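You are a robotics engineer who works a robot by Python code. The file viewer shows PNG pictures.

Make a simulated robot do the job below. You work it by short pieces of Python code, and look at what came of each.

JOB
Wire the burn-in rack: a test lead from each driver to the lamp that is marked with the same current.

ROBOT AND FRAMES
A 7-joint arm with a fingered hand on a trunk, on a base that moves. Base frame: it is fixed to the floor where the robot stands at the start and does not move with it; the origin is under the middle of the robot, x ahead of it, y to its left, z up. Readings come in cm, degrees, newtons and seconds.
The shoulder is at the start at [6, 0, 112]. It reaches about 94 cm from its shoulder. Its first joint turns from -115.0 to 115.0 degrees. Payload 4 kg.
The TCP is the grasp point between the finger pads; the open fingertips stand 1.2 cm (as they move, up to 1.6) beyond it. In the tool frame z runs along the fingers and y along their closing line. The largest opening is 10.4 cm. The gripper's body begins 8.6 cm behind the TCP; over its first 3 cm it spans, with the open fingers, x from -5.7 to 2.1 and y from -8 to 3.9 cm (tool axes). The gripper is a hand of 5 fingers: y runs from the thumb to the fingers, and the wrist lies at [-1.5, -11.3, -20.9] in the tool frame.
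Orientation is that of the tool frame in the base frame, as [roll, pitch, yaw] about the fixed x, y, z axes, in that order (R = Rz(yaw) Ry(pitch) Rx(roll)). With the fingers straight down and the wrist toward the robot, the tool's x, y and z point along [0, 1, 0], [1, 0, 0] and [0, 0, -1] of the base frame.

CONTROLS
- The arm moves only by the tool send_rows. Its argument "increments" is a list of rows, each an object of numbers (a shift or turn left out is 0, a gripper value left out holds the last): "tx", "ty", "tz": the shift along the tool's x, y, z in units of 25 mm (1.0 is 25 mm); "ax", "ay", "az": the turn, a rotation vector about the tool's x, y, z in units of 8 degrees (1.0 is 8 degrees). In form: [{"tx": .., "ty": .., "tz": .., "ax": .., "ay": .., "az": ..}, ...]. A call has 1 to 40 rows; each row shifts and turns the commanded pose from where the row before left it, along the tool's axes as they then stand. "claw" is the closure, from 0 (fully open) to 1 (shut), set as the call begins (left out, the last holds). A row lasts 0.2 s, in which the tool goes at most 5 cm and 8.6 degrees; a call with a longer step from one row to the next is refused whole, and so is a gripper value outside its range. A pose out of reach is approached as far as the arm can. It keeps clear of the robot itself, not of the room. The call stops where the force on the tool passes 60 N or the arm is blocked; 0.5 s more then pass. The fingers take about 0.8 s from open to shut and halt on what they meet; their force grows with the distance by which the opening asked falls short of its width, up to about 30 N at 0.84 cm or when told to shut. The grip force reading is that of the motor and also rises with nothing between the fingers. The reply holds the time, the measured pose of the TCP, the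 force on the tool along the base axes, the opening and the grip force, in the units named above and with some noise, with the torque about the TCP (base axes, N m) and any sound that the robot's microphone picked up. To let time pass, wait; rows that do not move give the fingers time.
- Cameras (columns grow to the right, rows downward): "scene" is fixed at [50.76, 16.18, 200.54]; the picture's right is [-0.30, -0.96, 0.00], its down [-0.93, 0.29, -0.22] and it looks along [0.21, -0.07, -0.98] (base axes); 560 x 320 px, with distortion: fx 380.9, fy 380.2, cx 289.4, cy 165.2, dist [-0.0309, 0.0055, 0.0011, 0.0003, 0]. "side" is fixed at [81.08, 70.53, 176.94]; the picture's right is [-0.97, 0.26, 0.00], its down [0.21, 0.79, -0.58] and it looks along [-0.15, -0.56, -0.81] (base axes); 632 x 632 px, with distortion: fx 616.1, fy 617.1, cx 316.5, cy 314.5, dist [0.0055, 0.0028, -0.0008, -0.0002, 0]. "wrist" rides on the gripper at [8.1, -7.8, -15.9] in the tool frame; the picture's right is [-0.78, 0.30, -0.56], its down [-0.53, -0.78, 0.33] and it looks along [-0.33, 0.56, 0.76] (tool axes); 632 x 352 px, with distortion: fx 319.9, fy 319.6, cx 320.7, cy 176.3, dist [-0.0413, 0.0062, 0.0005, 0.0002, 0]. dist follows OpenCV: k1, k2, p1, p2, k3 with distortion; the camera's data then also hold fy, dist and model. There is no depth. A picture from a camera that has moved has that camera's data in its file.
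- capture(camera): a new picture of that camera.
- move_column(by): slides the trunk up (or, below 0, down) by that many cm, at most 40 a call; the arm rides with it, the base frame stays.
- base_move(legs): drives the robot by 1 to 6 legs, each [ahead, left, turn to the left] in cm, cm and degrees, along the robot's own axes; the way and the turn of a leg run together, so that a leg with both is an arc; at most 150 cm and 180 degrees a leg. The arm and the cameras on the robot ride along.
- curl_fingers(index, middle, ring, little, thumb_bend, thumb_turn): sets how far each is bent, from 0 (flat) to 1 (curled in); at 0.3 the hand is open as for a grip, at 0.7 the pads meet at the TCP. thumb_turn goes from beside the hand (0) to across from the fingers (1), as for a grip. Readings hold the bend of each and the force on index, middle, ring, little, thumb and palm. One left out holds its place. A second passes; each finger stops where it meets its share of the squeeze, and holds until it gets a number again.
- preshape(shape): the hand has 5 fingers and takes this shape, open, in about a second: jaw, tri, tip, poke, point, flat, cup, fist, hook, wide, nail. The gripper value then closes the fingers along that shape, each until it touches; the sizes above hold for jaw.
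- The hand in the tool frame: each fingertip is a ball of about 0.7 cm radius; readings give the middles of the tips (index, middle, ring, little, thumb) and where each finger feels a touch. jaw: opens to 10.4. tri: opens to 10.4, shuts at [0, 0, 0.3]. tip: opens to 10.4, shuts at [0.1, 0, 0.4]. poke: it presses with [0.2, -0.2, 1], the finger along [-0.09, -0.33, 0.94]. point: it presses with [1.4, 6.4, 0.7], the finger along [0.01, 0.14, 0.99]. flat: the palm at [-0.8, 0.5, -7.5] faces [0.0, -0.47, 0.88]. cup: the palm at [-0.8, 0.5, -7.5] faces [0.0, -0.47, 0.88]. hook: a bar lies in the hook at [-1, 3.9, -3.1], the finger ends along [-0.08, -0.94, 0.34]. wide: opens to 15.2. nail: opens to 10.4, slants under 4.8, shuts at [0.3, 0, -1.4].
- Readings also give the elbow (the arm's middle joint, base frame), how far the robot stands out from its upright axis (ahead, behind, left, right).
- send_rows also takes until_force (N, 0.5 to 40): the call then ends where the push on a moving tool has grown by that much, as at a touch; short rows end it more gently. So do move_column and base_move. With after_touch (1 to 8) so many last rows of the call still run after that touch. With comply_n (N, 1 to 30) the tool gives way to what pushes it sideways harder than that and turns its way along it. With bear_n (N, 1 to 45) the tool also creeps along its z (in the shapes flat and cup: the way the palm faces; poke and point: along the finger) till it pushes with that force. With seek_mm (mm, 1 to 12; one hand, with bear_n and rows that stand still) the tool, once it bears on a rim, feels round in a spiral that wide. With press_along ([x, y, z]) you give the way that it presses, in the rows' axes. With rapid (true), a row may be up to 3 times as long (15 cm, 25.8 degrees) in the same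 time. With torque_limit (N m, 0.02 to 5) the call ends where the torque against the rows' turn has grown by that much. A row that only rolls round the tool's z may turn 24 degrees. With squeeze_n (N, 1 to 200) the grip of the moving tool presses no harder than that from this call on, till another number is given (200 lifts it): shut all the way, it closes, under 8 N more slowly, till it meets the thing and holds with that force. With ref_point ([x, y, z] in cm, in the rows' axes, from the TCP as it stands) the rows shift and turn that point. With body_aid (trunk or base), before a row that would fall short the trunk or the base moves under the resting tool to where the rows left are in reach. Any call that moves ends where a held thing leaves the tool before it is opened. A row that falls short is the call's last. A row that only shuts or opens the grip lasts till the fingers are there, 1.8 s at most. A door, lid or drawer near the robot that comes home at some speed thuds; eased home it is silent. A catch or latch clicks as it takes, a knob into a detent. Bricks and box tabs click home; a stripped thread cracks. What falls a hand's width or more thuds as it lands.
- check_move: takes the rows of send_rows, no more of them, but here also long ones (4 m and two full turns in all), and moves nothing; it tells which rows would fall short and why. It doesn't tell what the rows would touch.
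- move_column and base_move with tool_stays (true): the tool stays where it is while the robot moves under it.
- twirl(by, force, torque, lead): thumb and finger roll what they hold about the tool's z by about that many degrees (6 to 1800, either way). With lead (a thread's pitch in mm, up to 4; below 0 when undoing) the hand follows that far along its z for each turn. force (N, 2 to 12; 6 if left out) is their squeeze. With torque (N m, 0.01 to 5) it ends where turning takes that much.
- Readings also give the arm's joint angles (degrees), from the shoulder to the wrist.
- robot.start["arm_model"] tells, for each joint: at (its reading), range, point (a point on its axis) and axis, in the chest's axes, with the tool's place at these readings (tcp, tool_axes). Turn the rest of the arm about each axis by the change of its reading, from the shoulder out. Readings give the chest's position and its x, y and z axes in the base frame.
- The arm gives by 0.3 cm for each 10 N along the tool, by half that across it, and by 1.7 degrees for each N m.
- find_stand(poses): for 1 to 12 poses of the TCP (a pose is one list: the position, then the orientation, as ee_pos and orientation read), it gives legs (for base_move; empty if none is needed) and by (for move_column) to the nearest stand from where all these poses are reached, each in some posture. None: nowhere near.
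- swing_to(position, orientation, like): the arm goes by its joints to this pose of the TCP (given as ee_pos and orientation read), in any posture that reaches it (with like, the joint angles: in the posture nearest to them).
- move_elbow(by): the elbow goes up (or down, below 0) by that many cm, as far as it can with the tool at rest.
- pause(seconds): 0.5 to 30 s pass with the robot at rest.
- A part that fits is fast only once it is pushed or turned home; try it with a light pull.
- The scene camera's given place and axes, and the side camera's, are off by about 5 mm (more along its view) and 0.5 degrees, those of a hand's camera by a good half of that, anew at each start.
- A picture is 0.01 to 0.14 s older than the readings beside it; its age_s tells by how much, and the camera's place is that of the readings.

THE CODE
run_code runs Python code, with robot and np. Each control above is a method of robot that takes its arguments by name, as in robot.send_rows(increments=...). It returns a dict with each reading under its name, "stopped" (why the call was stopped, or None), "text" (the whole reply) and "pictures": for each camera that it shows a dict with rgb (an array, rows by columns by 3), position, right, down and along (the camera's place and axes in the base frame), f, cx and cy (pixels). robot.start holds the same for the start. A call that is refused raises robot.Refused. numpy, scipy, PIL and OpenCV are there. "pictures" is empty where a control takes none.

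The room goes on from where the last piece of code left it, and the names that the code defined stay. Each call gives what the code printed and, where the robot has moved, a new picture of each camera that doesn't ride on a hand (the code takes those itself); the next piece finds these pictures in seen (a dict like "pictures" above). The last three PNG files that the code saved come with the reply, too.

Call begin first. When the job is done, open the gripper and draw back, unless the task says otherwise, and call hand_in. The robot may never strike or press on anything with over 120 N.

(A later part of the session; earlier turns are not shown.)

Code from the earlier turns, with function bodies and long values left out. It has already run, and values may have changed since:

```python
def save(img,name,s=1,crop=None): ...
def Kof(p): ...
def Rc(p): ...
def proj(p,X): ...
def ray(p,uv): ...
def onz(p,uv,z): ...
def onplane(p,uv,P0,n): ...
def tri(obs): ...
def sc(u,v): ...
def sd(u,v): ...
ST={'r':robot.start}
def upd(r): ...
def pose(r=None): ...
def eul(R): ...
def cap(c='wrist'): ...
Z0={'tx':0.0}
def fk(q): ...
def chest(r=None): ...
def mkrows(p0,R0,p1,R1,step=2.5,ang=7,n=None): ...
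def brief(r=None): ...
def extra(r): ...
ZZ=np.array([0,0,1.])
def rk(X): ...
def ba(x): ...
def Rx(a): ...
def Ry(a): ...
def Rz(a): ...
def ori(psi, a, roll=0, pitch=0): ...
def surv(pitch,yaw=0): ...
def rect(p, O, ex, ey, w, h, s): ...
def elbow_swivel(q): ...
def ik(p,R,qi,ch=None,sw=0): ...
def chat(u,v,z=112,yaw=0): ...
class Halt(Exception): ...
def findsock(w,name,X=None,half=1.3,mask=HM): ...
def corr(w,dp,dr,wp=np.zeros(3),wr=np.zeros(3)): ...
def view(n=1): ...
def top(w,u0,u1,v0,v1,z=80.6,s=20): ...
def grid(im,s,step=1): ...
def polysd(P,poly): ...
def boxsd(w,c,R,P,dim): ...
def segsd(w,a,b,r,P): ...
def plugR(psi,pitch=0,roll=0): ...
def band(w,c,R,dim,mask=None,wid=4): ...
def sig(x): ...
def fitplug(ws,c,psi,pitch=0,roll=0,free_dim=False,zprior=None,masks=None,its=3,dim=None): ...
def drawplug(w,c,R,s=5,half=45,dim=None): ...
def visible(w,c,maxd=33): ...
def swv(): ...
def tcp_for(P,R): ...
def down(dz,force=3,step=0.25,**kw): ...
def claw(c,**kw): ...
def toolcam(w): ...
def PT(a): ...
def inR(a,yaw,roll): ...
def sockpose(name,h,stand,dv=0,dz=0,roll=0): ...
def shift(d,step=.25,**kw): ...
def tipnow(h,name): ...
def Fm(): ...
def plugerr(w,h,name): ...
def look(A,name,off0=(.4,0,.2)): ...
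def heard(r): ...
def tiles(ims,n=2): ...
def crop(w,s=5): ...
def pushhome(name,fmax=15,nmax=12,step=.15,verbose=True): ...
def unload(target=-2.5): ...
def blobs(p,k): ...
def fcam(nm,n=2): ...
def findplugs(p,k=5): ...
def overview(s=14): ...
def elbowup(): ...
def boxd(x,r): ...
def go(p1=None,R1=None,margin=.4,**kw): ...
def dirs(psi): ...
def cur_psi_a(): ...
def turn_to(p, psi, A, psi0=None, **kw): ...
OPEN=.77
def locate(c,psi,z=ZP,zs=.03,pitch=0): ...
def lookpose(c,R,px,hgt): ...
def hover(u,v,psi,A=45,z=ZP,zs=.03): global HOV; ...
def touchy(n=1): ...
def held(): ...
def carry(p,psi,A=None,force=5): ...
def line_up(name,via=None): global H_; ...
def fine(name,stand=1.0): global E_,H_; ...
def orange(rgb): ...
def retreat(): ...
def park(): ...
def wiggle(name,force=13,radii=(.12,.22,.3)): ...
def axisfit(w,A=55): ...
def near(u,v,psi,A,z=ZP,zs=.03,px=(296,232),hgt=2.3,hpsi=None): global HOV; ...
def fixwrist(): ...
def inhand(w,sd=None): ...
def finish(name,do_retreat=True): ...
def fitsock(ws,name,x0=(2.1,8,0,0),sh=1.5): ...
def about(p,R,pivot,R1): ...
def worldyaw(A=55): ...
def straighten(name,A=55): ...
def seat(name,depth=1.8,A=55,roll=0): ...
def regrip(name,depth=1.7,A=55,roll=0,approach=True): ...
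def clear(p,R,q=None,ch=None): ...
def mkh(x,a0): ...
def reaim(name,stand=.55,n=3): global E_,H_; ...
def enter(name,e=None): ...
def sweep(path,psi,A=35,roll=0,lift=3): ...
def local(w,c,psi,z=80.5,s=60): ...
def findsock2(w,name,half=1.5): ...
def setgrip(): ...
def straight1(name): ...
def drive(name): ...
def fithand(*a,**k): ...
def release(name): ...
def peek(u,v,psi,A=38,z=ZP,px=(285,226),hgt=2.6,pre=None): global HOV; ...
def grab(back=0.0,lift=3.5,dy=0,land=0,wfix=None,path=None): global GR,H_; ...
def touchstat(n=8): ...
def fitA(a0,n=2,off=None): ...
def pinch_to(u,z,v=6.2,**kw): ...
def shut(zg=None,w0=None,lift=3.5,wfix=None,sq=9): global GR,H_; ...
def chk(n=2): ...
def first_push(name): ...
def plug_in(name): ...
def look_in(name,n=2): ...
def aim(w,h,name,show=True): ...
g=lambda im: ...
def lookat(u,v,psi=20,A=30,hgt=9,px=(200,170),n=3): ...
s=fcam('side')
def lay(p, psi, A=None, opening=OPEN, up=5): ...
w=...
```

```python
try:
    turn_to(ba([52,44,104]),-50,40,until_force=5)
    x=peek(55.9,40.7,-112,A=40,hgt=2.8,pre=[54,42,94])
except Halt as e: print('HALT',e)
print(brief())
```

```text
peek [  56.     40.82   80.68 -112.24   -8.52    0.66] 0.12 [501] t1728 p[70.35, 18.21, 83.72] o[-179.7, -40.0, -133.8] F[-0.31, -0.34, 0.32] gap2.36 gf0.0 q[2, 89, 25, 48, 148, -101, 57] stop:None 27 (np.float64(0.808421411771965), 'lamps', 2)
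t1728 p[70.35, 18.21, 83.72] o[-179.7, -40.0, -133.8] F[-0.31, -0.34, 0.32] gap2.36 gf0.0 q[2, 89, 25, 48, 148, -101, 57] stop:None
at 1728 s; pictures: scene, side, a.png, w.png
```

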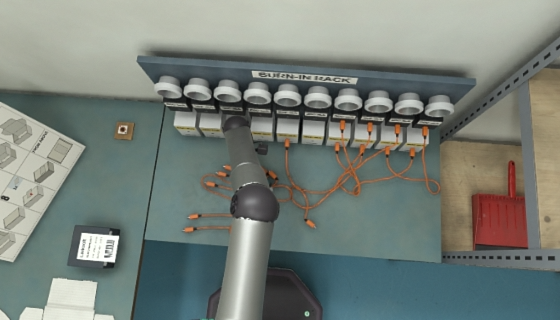

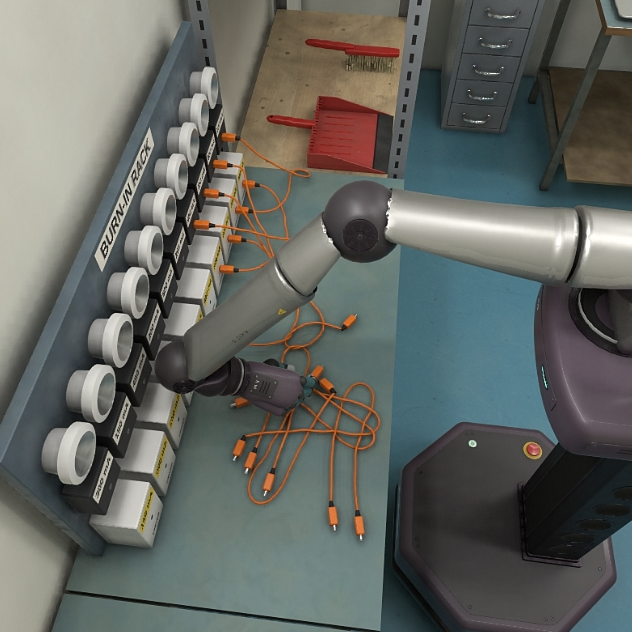

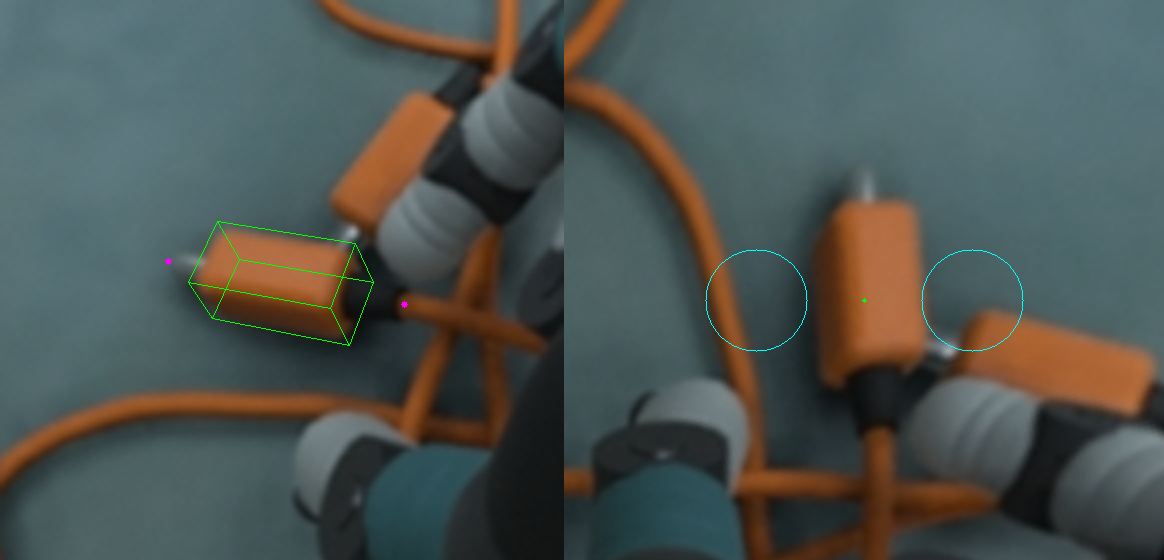

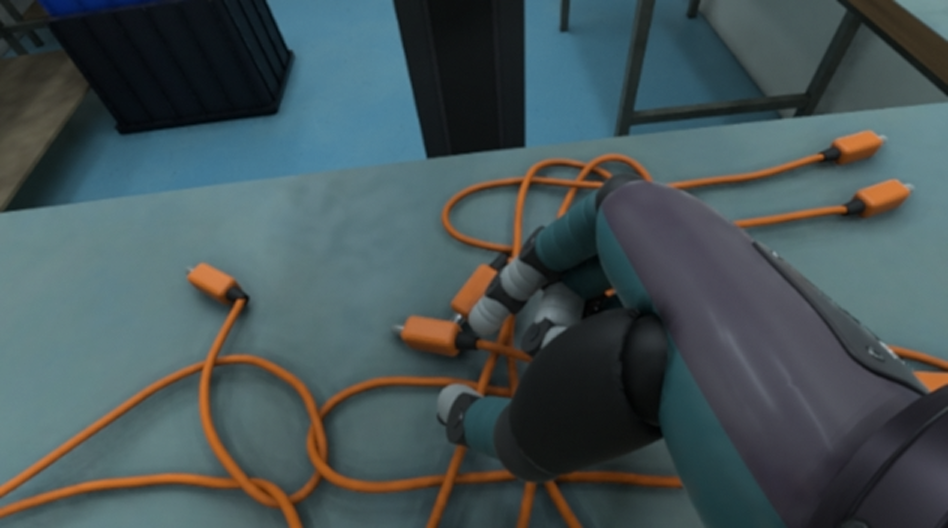

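```python
try:
    near(56,40.82,-112.2,38,px=(300,236),hgt=2.2,hpsi=-110)
    grab(path=[(1.5,.25),(.5,.25),(0,.1)])
except Halt as e: print('HALT',e)
print(brief())
```

```text
look [  56.04   40.95   80.67 -112.42   -9.71   -0.41] 0.12 [496] F [ 0.15 -0.16 -0.09]
 look [  56.15   40.85   80.68 -113.58  -10.69   -0.14] 0.13 [526] F [-0.07  0.43 -0.08]
t1731 p[68.8, 18.08, 83.15] o[-179.7, -38.0, -131.7] F[0.09, 0.43, -0.08] gap2.36 gf0.0 q[4, 87, 25, 54, 147, -96, 56] stop:None 27 (np.float64(2.737566807729854), 'lamps', 2)
 down z 81.2 [0.1, 0.0, 0.0, 0.1, 0.1, 0.0] None
 at [56.08 41.02 81.37] [0.0, 0.0, 0.1, 0.0, 0.0, 0.1]
t1740 p[67.24, 17.5, 81.37] o[179.3, -38.0, -131.6] F[-1.63, -0.52, 1.75] gap2.36 gf0.1 q[6, 88, 25, 55, 146, -94, 56] stop:None
at 1740 s; pictures: scene, side, a.png, w.png
```

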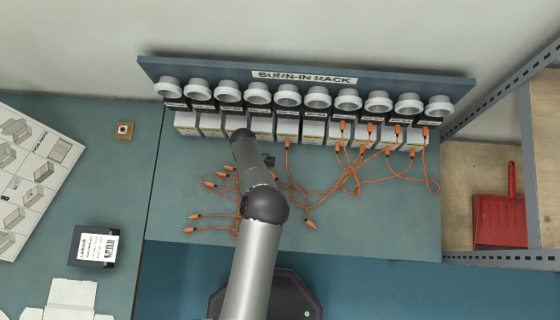

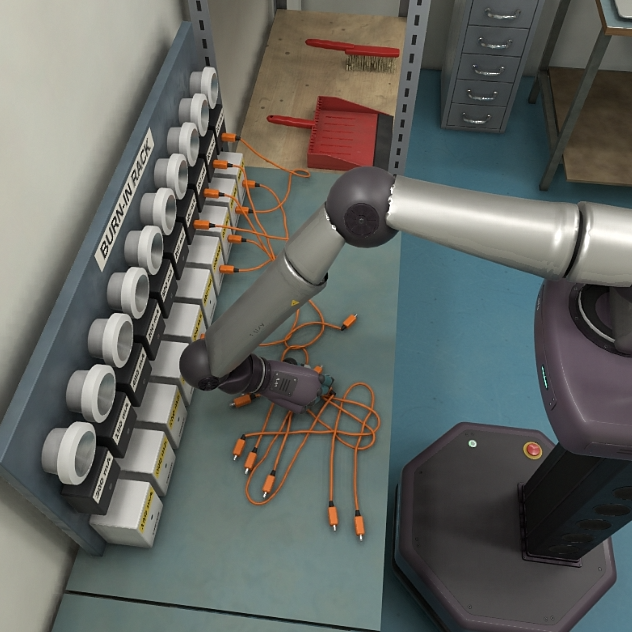

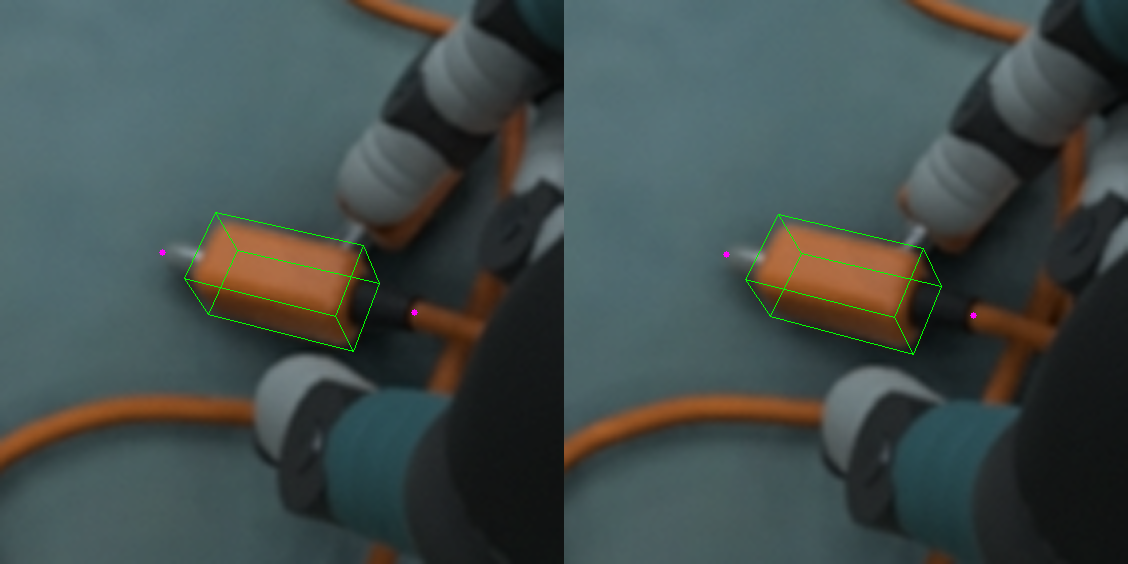

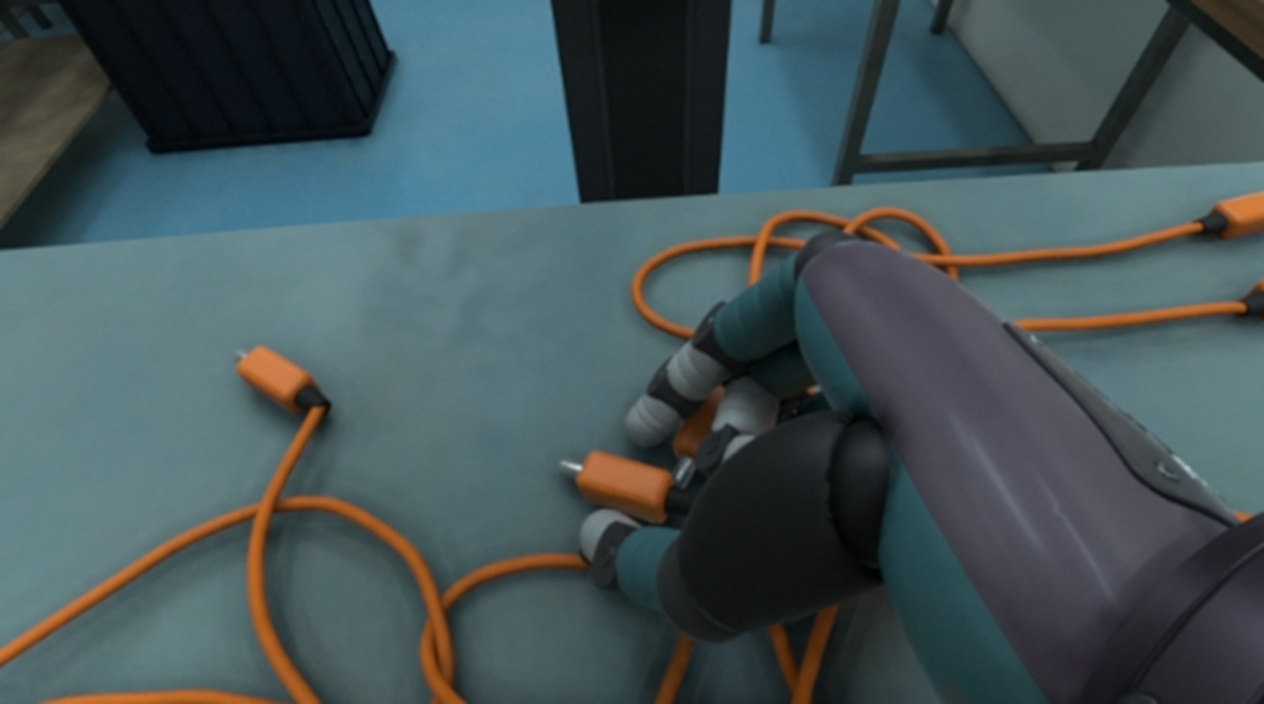

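```python
try:
    shift(-ZZ*.1,step=.1,until_force=2)
    shut(sq=11)
except Halt as e: print('HALT',e)
save(view(1),'w.png',1.5);print(brief())
```

```text
shut 0.9 4.8 [4.4, 0.0, 0.0, 0.1, 6.1, 0.0] [[0.23, 0.42, 0.4], None, None, None, [-0.05, -1.11, 0.49]]
 held [ 0.46 -0.16  0.58 40.53  1.06 -1.49] 0.08 w0 0.59 gf 4.8 gap 0.71 F [ 0.47 -0.04 -0.15] [0.1, 0.95, 0.43] [0.23, -1.52, 0.31]
t1747 p[67.19, 17.63, 84.57] o[179.3, -38.0, -131.6] F[-0.21, 0.0, -0.18] gap0.70 gf5.2 q[7, 84, 26, 60, 147, -95, 57] stop:None
at 1748 s; pictures: scene, side, b.png, w.png
```

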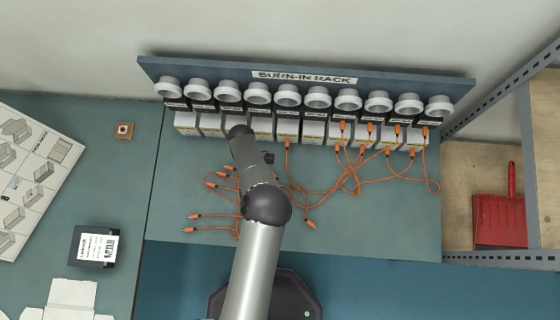

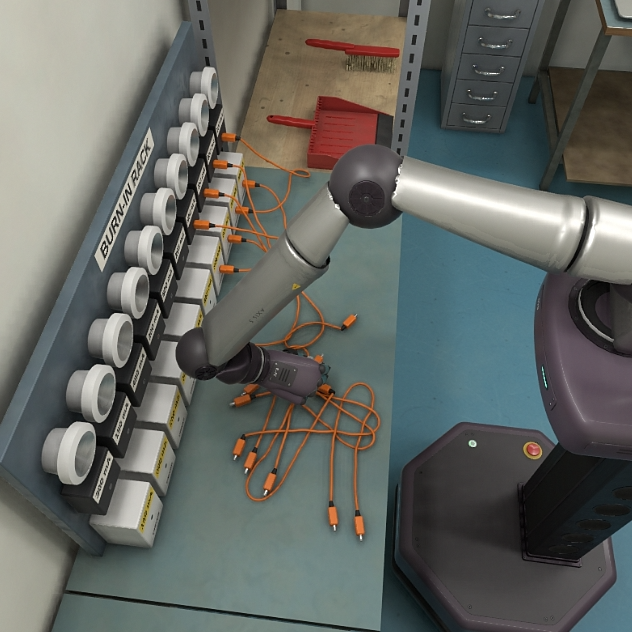

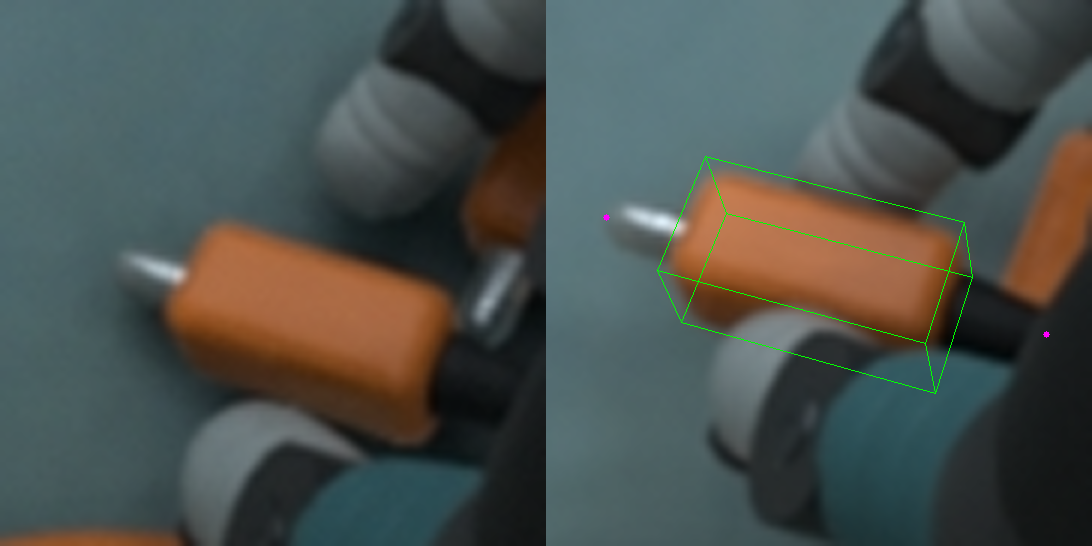

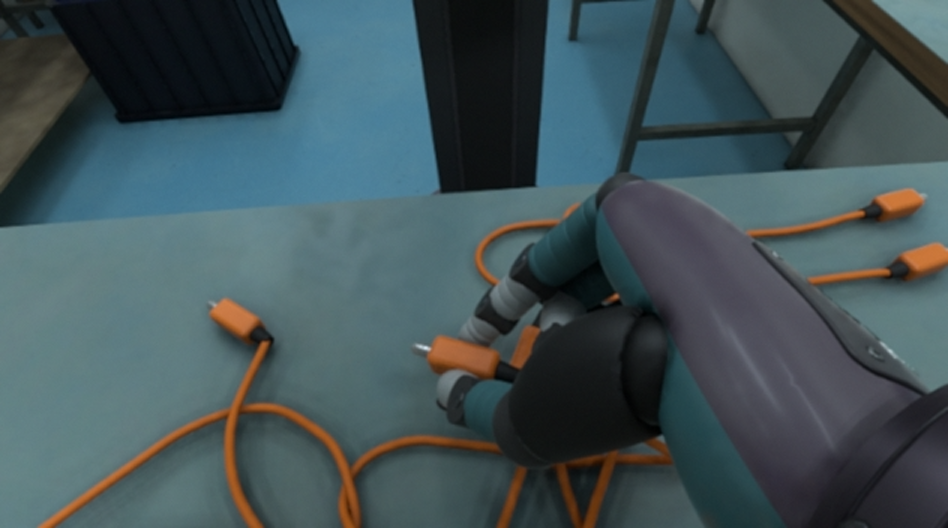

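```python
try:
    carry(ba([53.5,38,84.5]),-72);w0=view(1)
    lay((53.5,38),-72)
    save(np.hstack([w0['rgb'],view(1)['rgb']]),'c.png',1.3)
    turn_to(ba([54,48,98]),0,40,until_force=5)
    x=peek(61.2,61.6,80,A=40,hgt=2.8,pre=[60,58,92])
except Halt as e: print('HALT',e)
print(brief())
```

```text
lay z 81.07 touch [0.11 0.26 2.9 ]
 peek [60.82 59.97 80.67 57.66 -0.78 -2.85] 0.4 [387] t1779 p[76.63, 32.77, 83.8] o[179.9, -40.2, 58.2] F[0.27, 0.25, -0.13] gap2.42 gf0.0 q[0, 69, 4, 115, -25, -54, 48] stop:None 5 (np.float64(5.0929341949734095), 'table', 8)
t1779 p[76.63, 32.77, 83.8] o[179.9, -40.2, 58.2] F[0.27, 0.25, -0.13] gap2.42 gf0.0 q[0, 69, 4, 115, -25, -54, 48] stop:None
at 1779 s; pictures: scene, side, c.png, a.png, w.png
```

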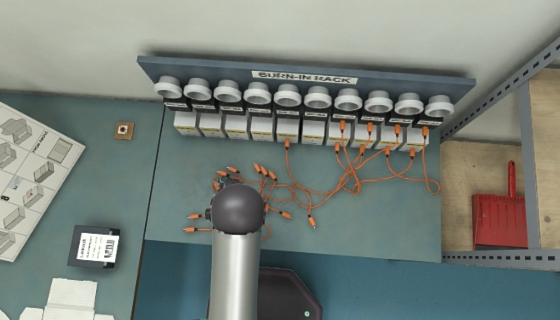

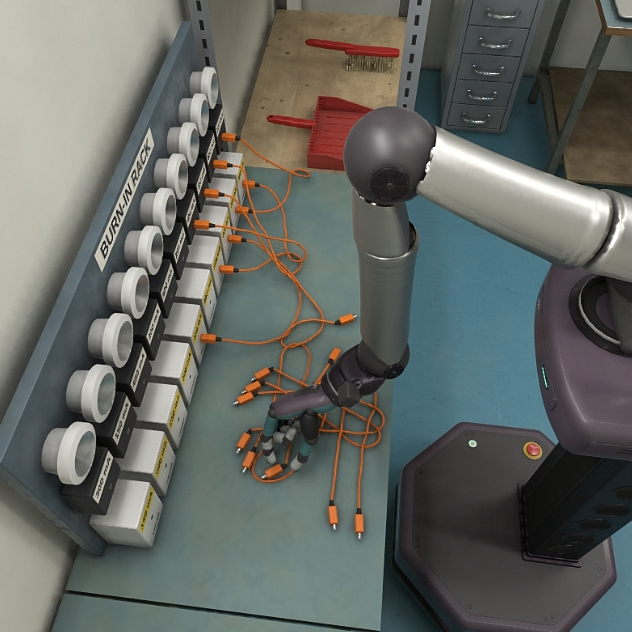

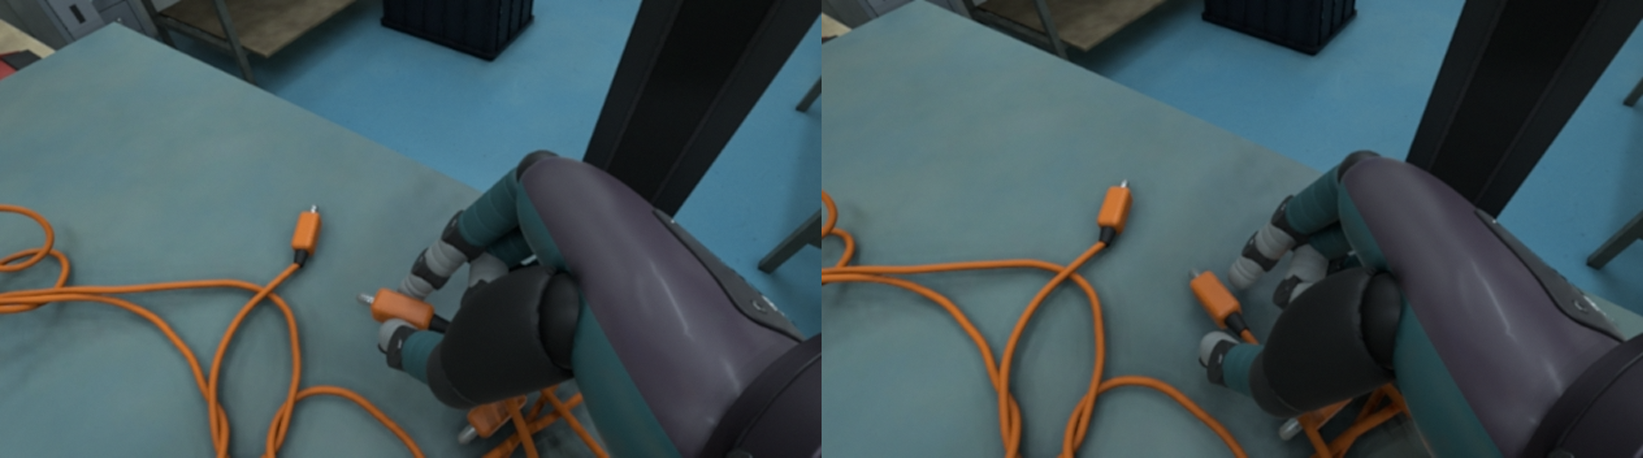

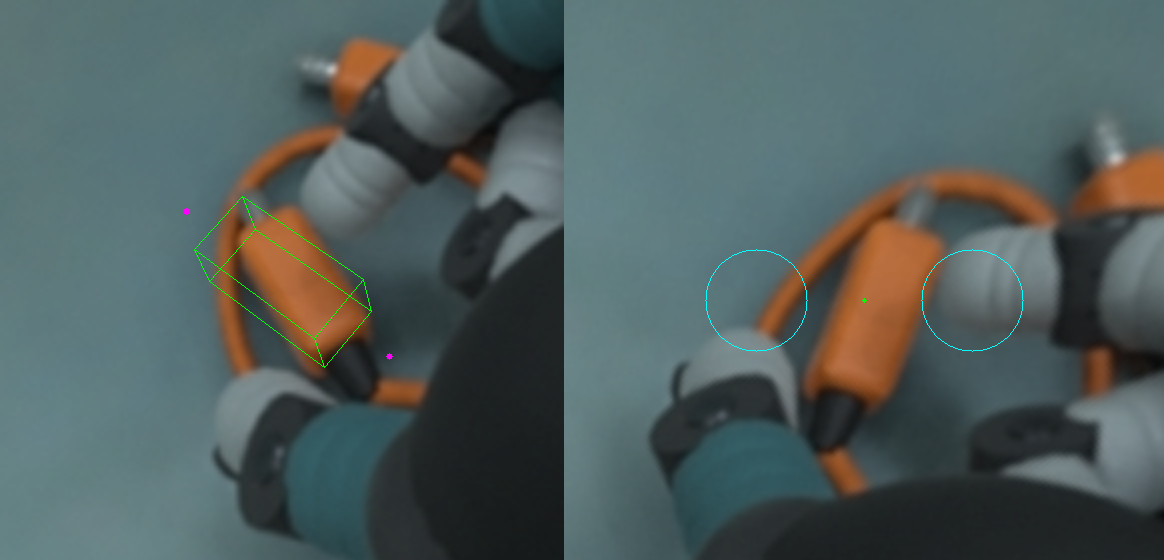

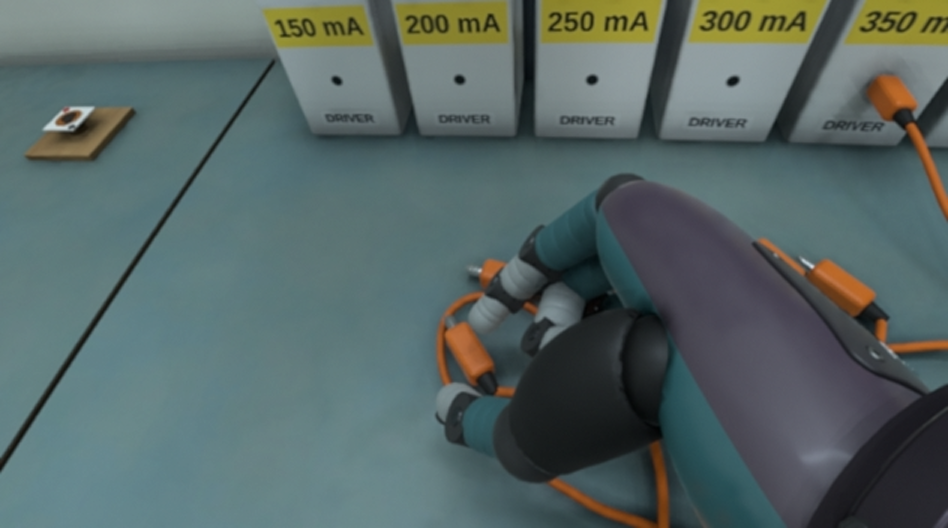

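```python
try:
    x=peek(60.75,59.85,38,A=38,hgt=3.0,px=(262,215))
except Halt as e: print('HALT',e)
w=view(2);save(top(w,52,70,52,68,z=80.4,s=50),'b.png')
```

```text
peek [60.72 59.64 80.66 36.11 -1.05 -1.97] 0.15 [523] t1789 p[73.24, 33.81, 84.02] o[179.7, -38.0, 16.9] F[0.72, 0.04, 0.04] gap2.43 gf0.1 q[-23, 70, 10, 121, 39, -65, 52] stop:None 12 (np.float64(5.610304171031515), 'table', 8)
at 1790 s; pictures: scene, side, a.png, w.png, b.png
```

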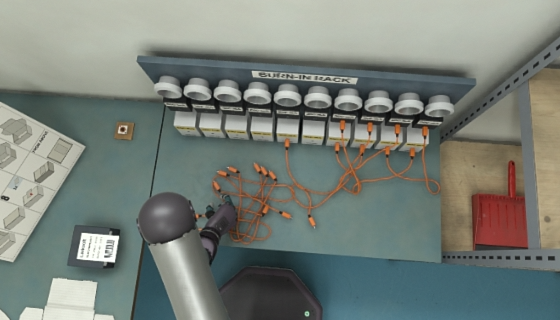

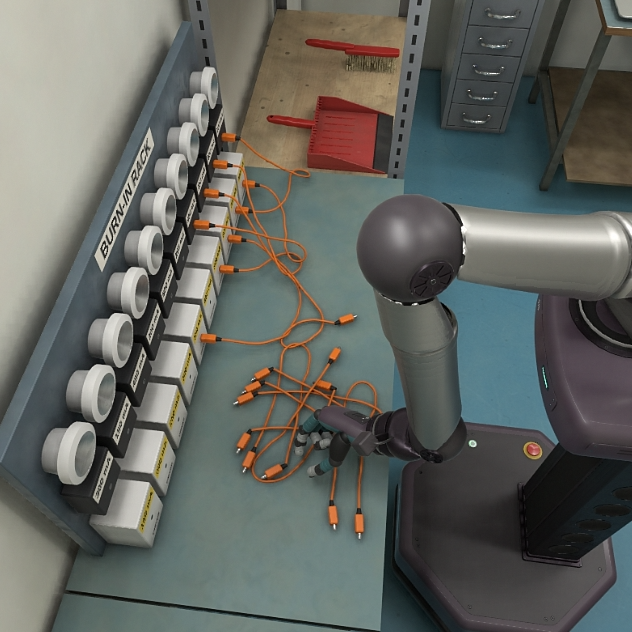

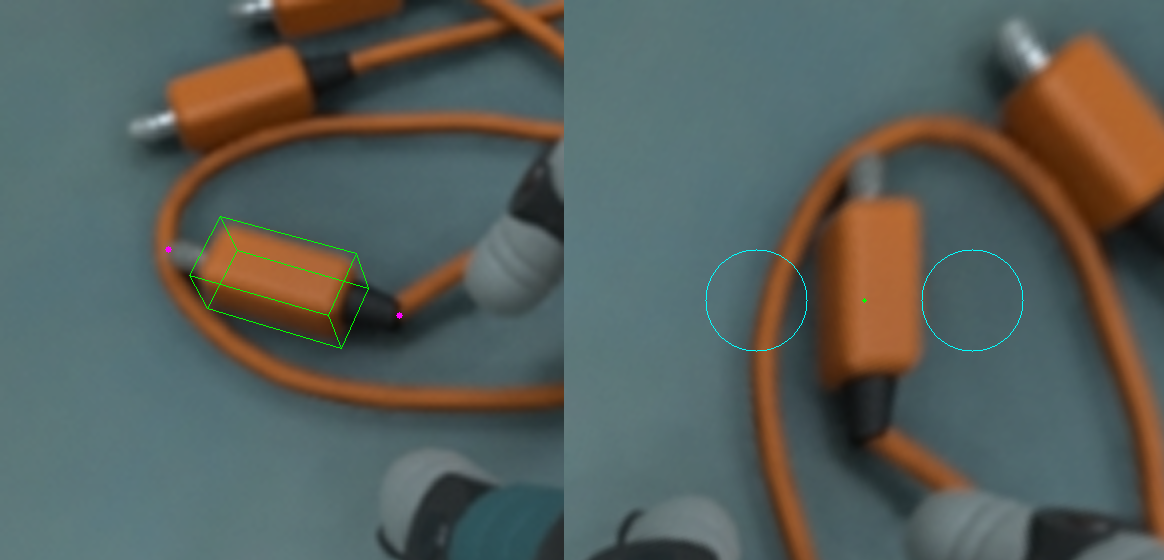

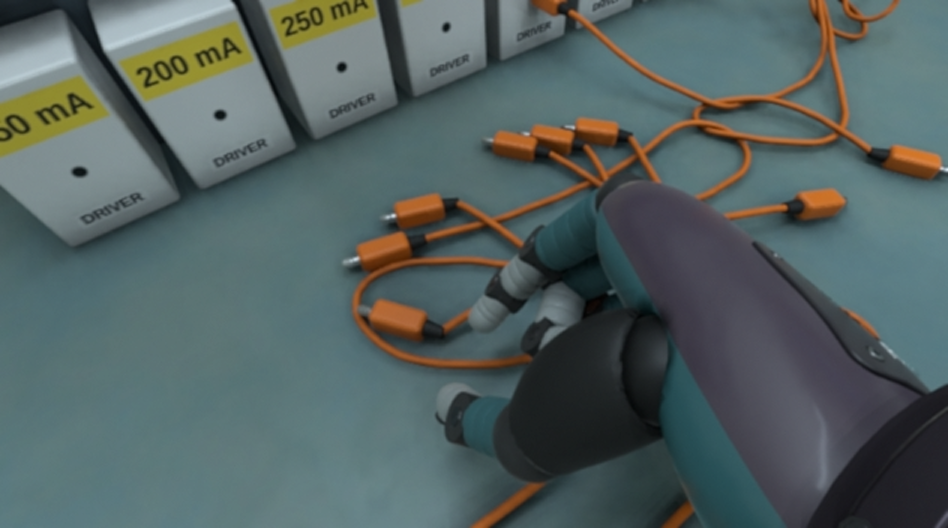

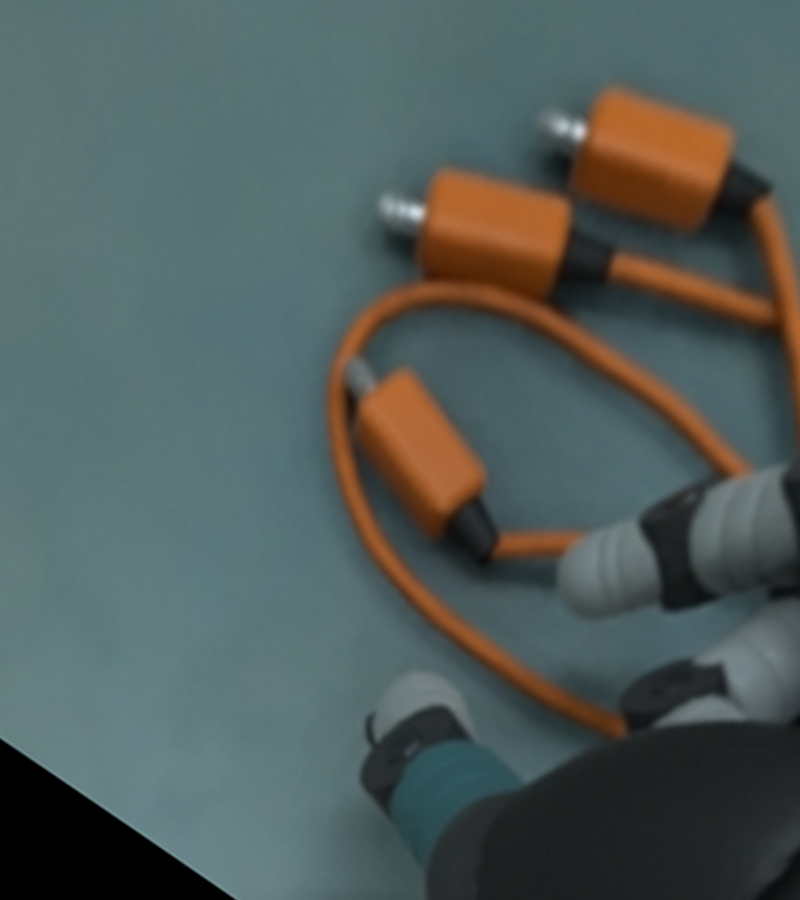

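```python
try:
    grab(path=[(-2.9,1.05),(-2.7,.3),(-1.2,.25),(0,.2)])
except Halt as e: print('HALT',e)
print(brief())
```

```text
down z 81.36 [0.1, 0.1, 0.1, 0.0, 0.1, 0.1] None
 at [60.57 59.27 81.36] [0.0, 0.1, 0.0, 0.0, 0.0, 0.0]
t1800 p[78.13, 32.81, 81.36] o[179.9, -38.1, 14.3] F[0.21, 0.3, 0.01] gap2.51 gf0.1 q[-22, 73, 9, 110, 42, -59, 47] stop:None
at 1800 s; pictures: scene, side, w.png
```

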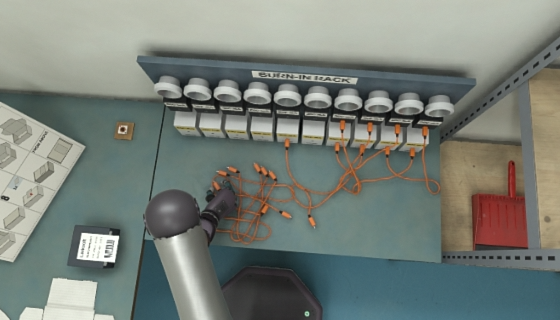

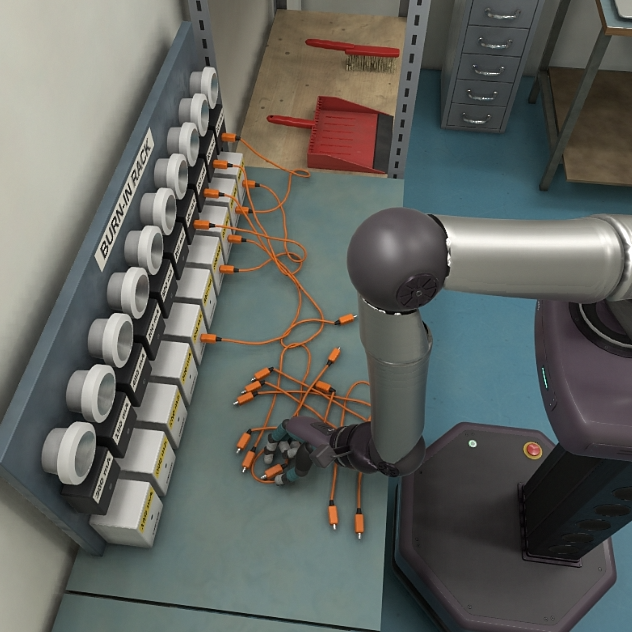

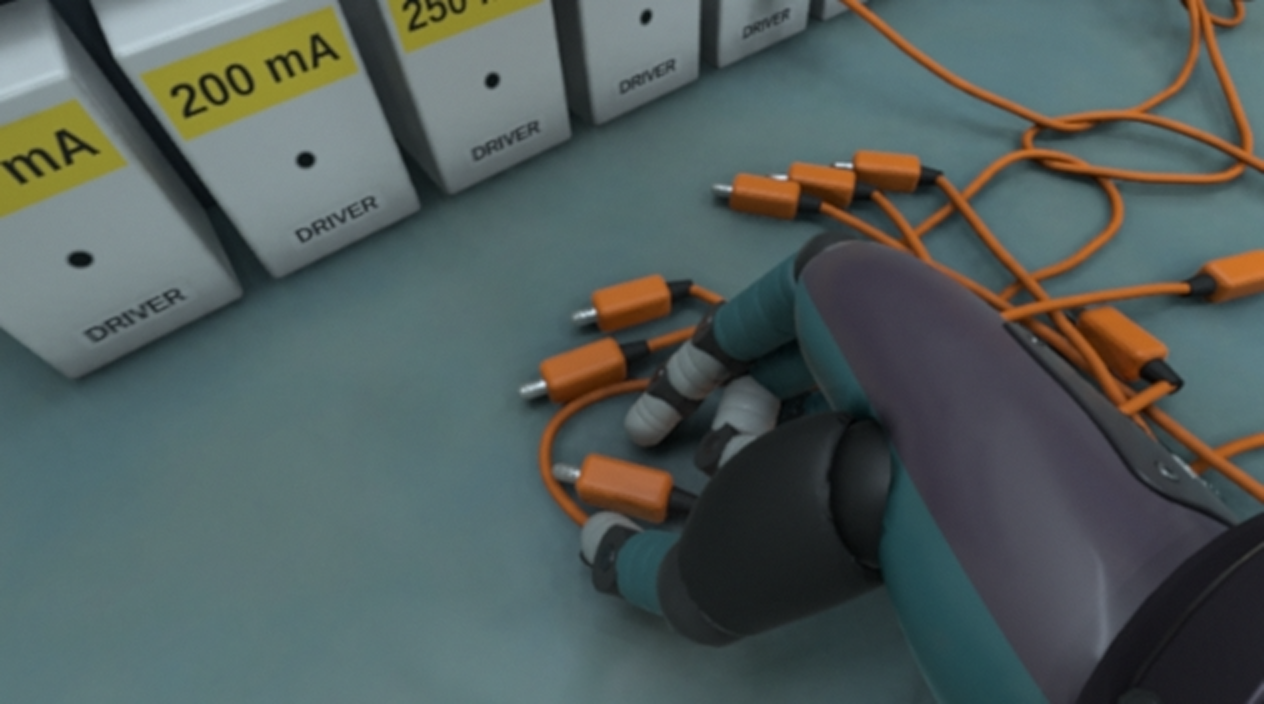

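```python
try:
    shift(-ZZ*.12,step=.1,until_force=2)
    shut(sq=11,lift=2.5)
    w0=view(1)
    carry(ba([59.5,65,83.5]),85);print(Fm())
    lay((59.5,64.8),85)
    save(np.hstack([w0['rgb'],view(1)['rgb']]),'c.png',1.3)
    park();pl=overview()
except Halt as e: print('HALT',e)
print(brief())
```

```text
shut 0.44 10.9 [11.5, 0.1, 0.0, 0.0, 11.3, 0.1] [[0.17, 0.44, 0.43], None, None, None, [0.08, -0.8, 0.31]]
 held [  0.17  -0.19   0.6   39.41 -11.76  -6.74] 0.11 w0 0.59 gf 10.6 gap 0.42 F [ 0.16 -0.49 -0.43] [0.35, 0.91, 0.51] [-0.2, -1.15, 0.34]
[ 0.06 -0.39 -0.07]
 lay z 81.33 touch [ 0.28 -0.97  2.  ]
0:(46.3,66.4,95) 1:(50.5,65.6,103) 2:(59.4,65.2,91) 3:(65.8,60.2,85) 4:(66.5,55.2,73) 5:(54.4,43.2,-22) 6:(53.7,37.7,-112) 7:(76.8,35.8,-7) 8:(54.2,29.0,-166) 9:(76.7,19.2,-7) 10:(76.8,10.9,-13)
t1828 p[64.72, 36.62, 115.91] o[-179.7, -24.9, -11.3] F[1.2, 0.3, 1.0] gap2.56 gf0.1 q[-77, 6, -29, 124, 136, -67, -20] stop:None
at 1828 s; pictures: scene, side, b.png, c.png, ov.png
```

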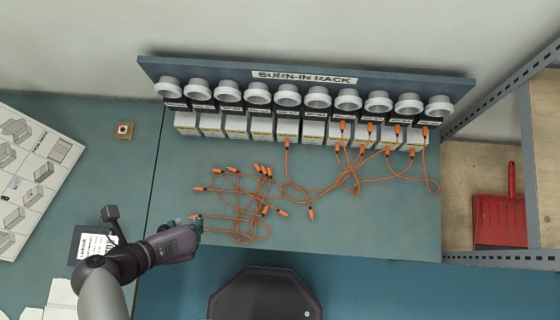

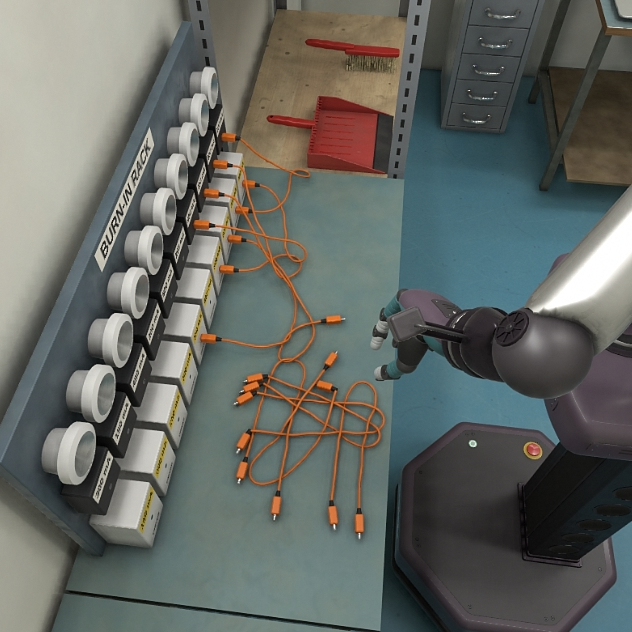

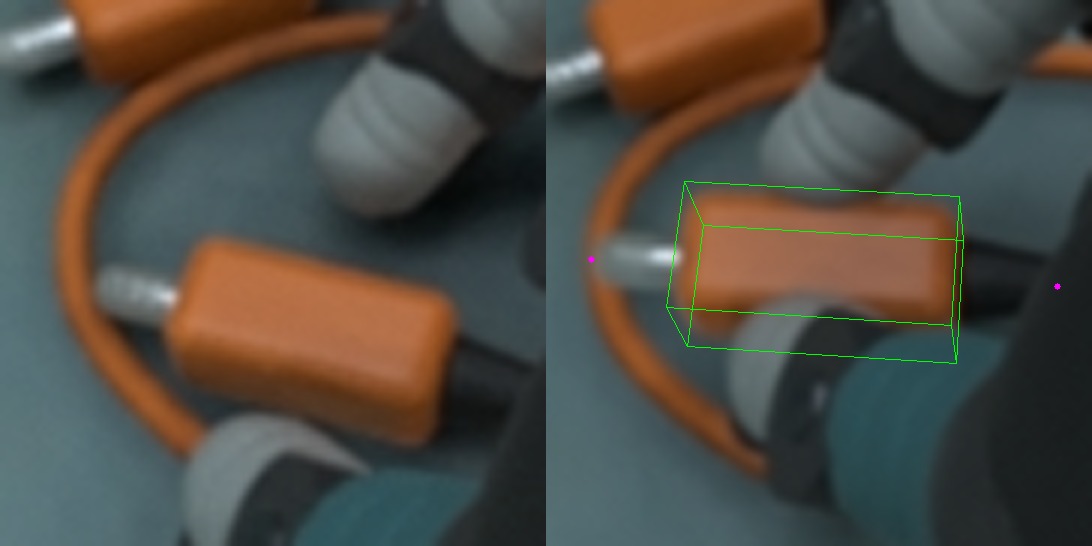

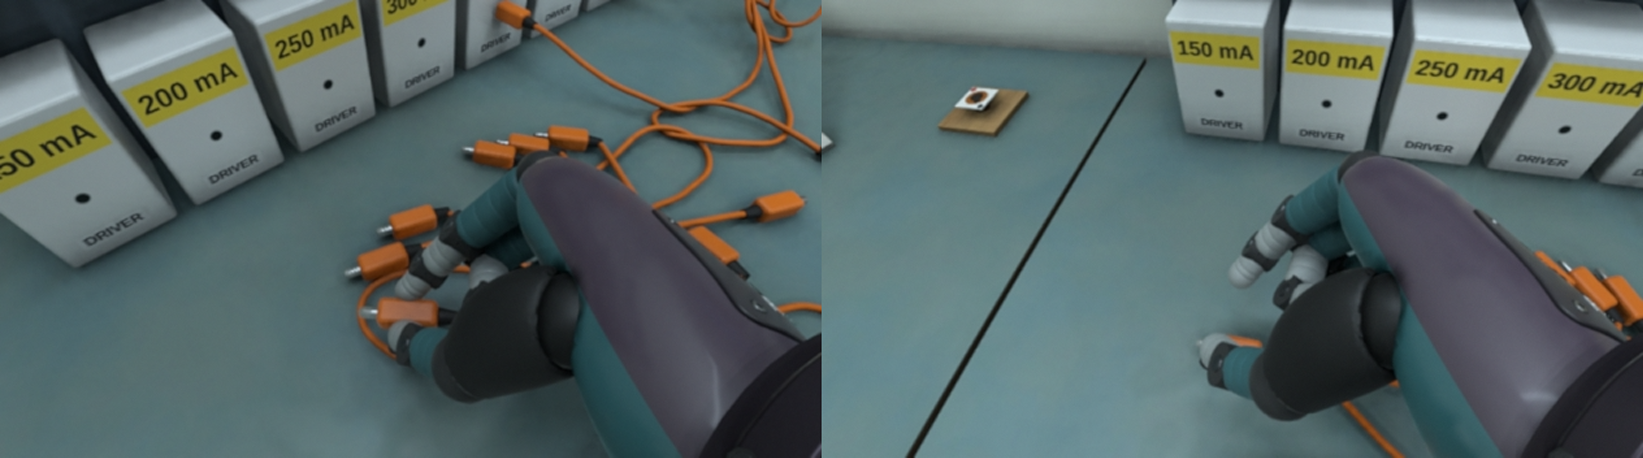

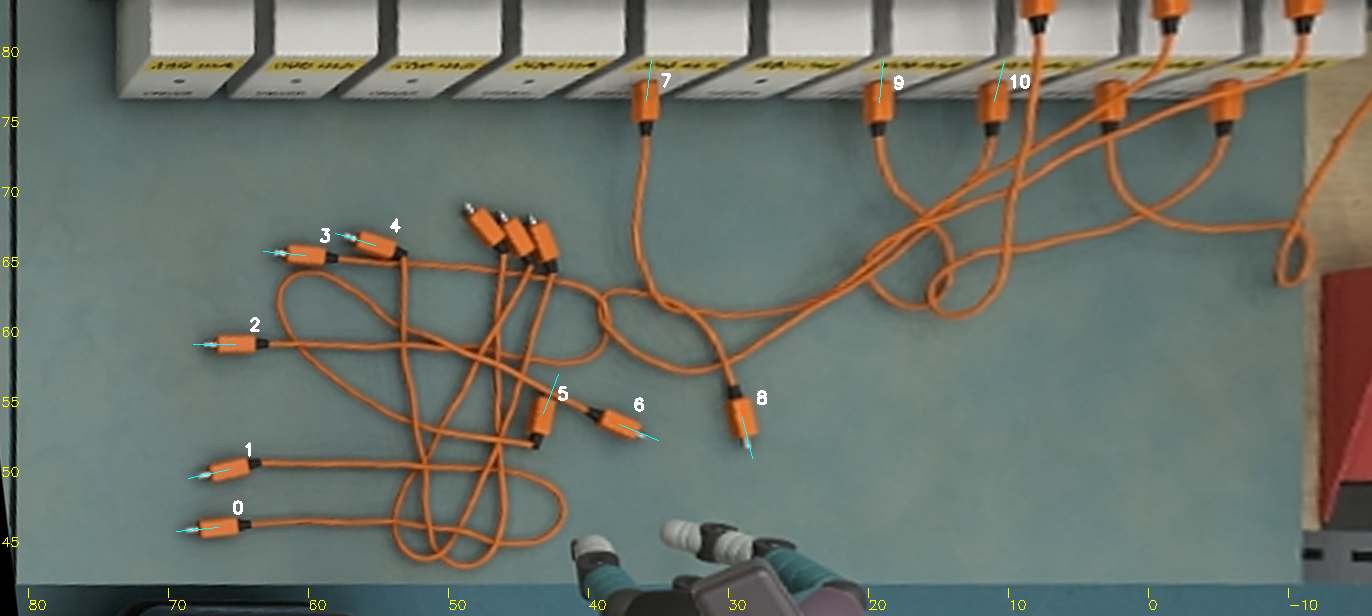

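```python
try:
    elbowup()
    turn_to(ba([52,44,104]),-50,44,until_force=5)
    x=peek(53.7,37.7,-108,A=44,hgt=2.8,pre=[52,40,94])
    near(x[0],x[1],x[3],44,px=(300,236),hgt=2.2,hpsi=max(x[3],-112))
    grab(back=.15)
except Halt as e: print('HALT',e)
print(brief())
```

```text
peek [  53.92   37.7    80.66 -115.05   -2.08   -4.07] 0.13 [515] t1845 p[67.39, 17.27, 83.85] o[180.0, -44.0, -129.4] F[-0.08, -0.19, 0.13] gap2.56 gf0.1 q[2, 86, 20, 56, 148, -97, 57] stop:None 22 (np.float64(3.5727688331988983), 'lamps', 2)
 look [  54.03   37.82   80.66 -115.84   -3.65   -3.94] 0.13 [512] F [0.12 0.02 0.3 ]
 look [  54.01   37.7    80.66 -115.51   -3.18   -3.37] 0.13 [527] F [ 0.12 -0.05 -0.07]
t1848 p[66.11, 16.12, 83.27] o[-179.9, -43.9, -133.6] F[0.09, -0.09, -0.07] gap2.56 gf0.1 q[4, 87, 20, 56, 149, -97, 58] stop:None 22 (np.float64(3.5844689591583627), 'lamps', 2)
 down z 81.67 [0.1, 0.0, 0.6, 0.0, 0.1, 0.1] [None, None, [-3.47, 2.35, -3.02], None, None]
HALT fingers stand on something
t1853 p[64.37, 15.52, 81.69] o[-180.0, -44.0, -134.0] F[0.52, 0.45, 0.22] gap2.56 gf0.0 q[7, 87, 22, 59, 147, -95, 59] stop:None
at 1853 s; pictures: scene, side, a.png, w.png
```

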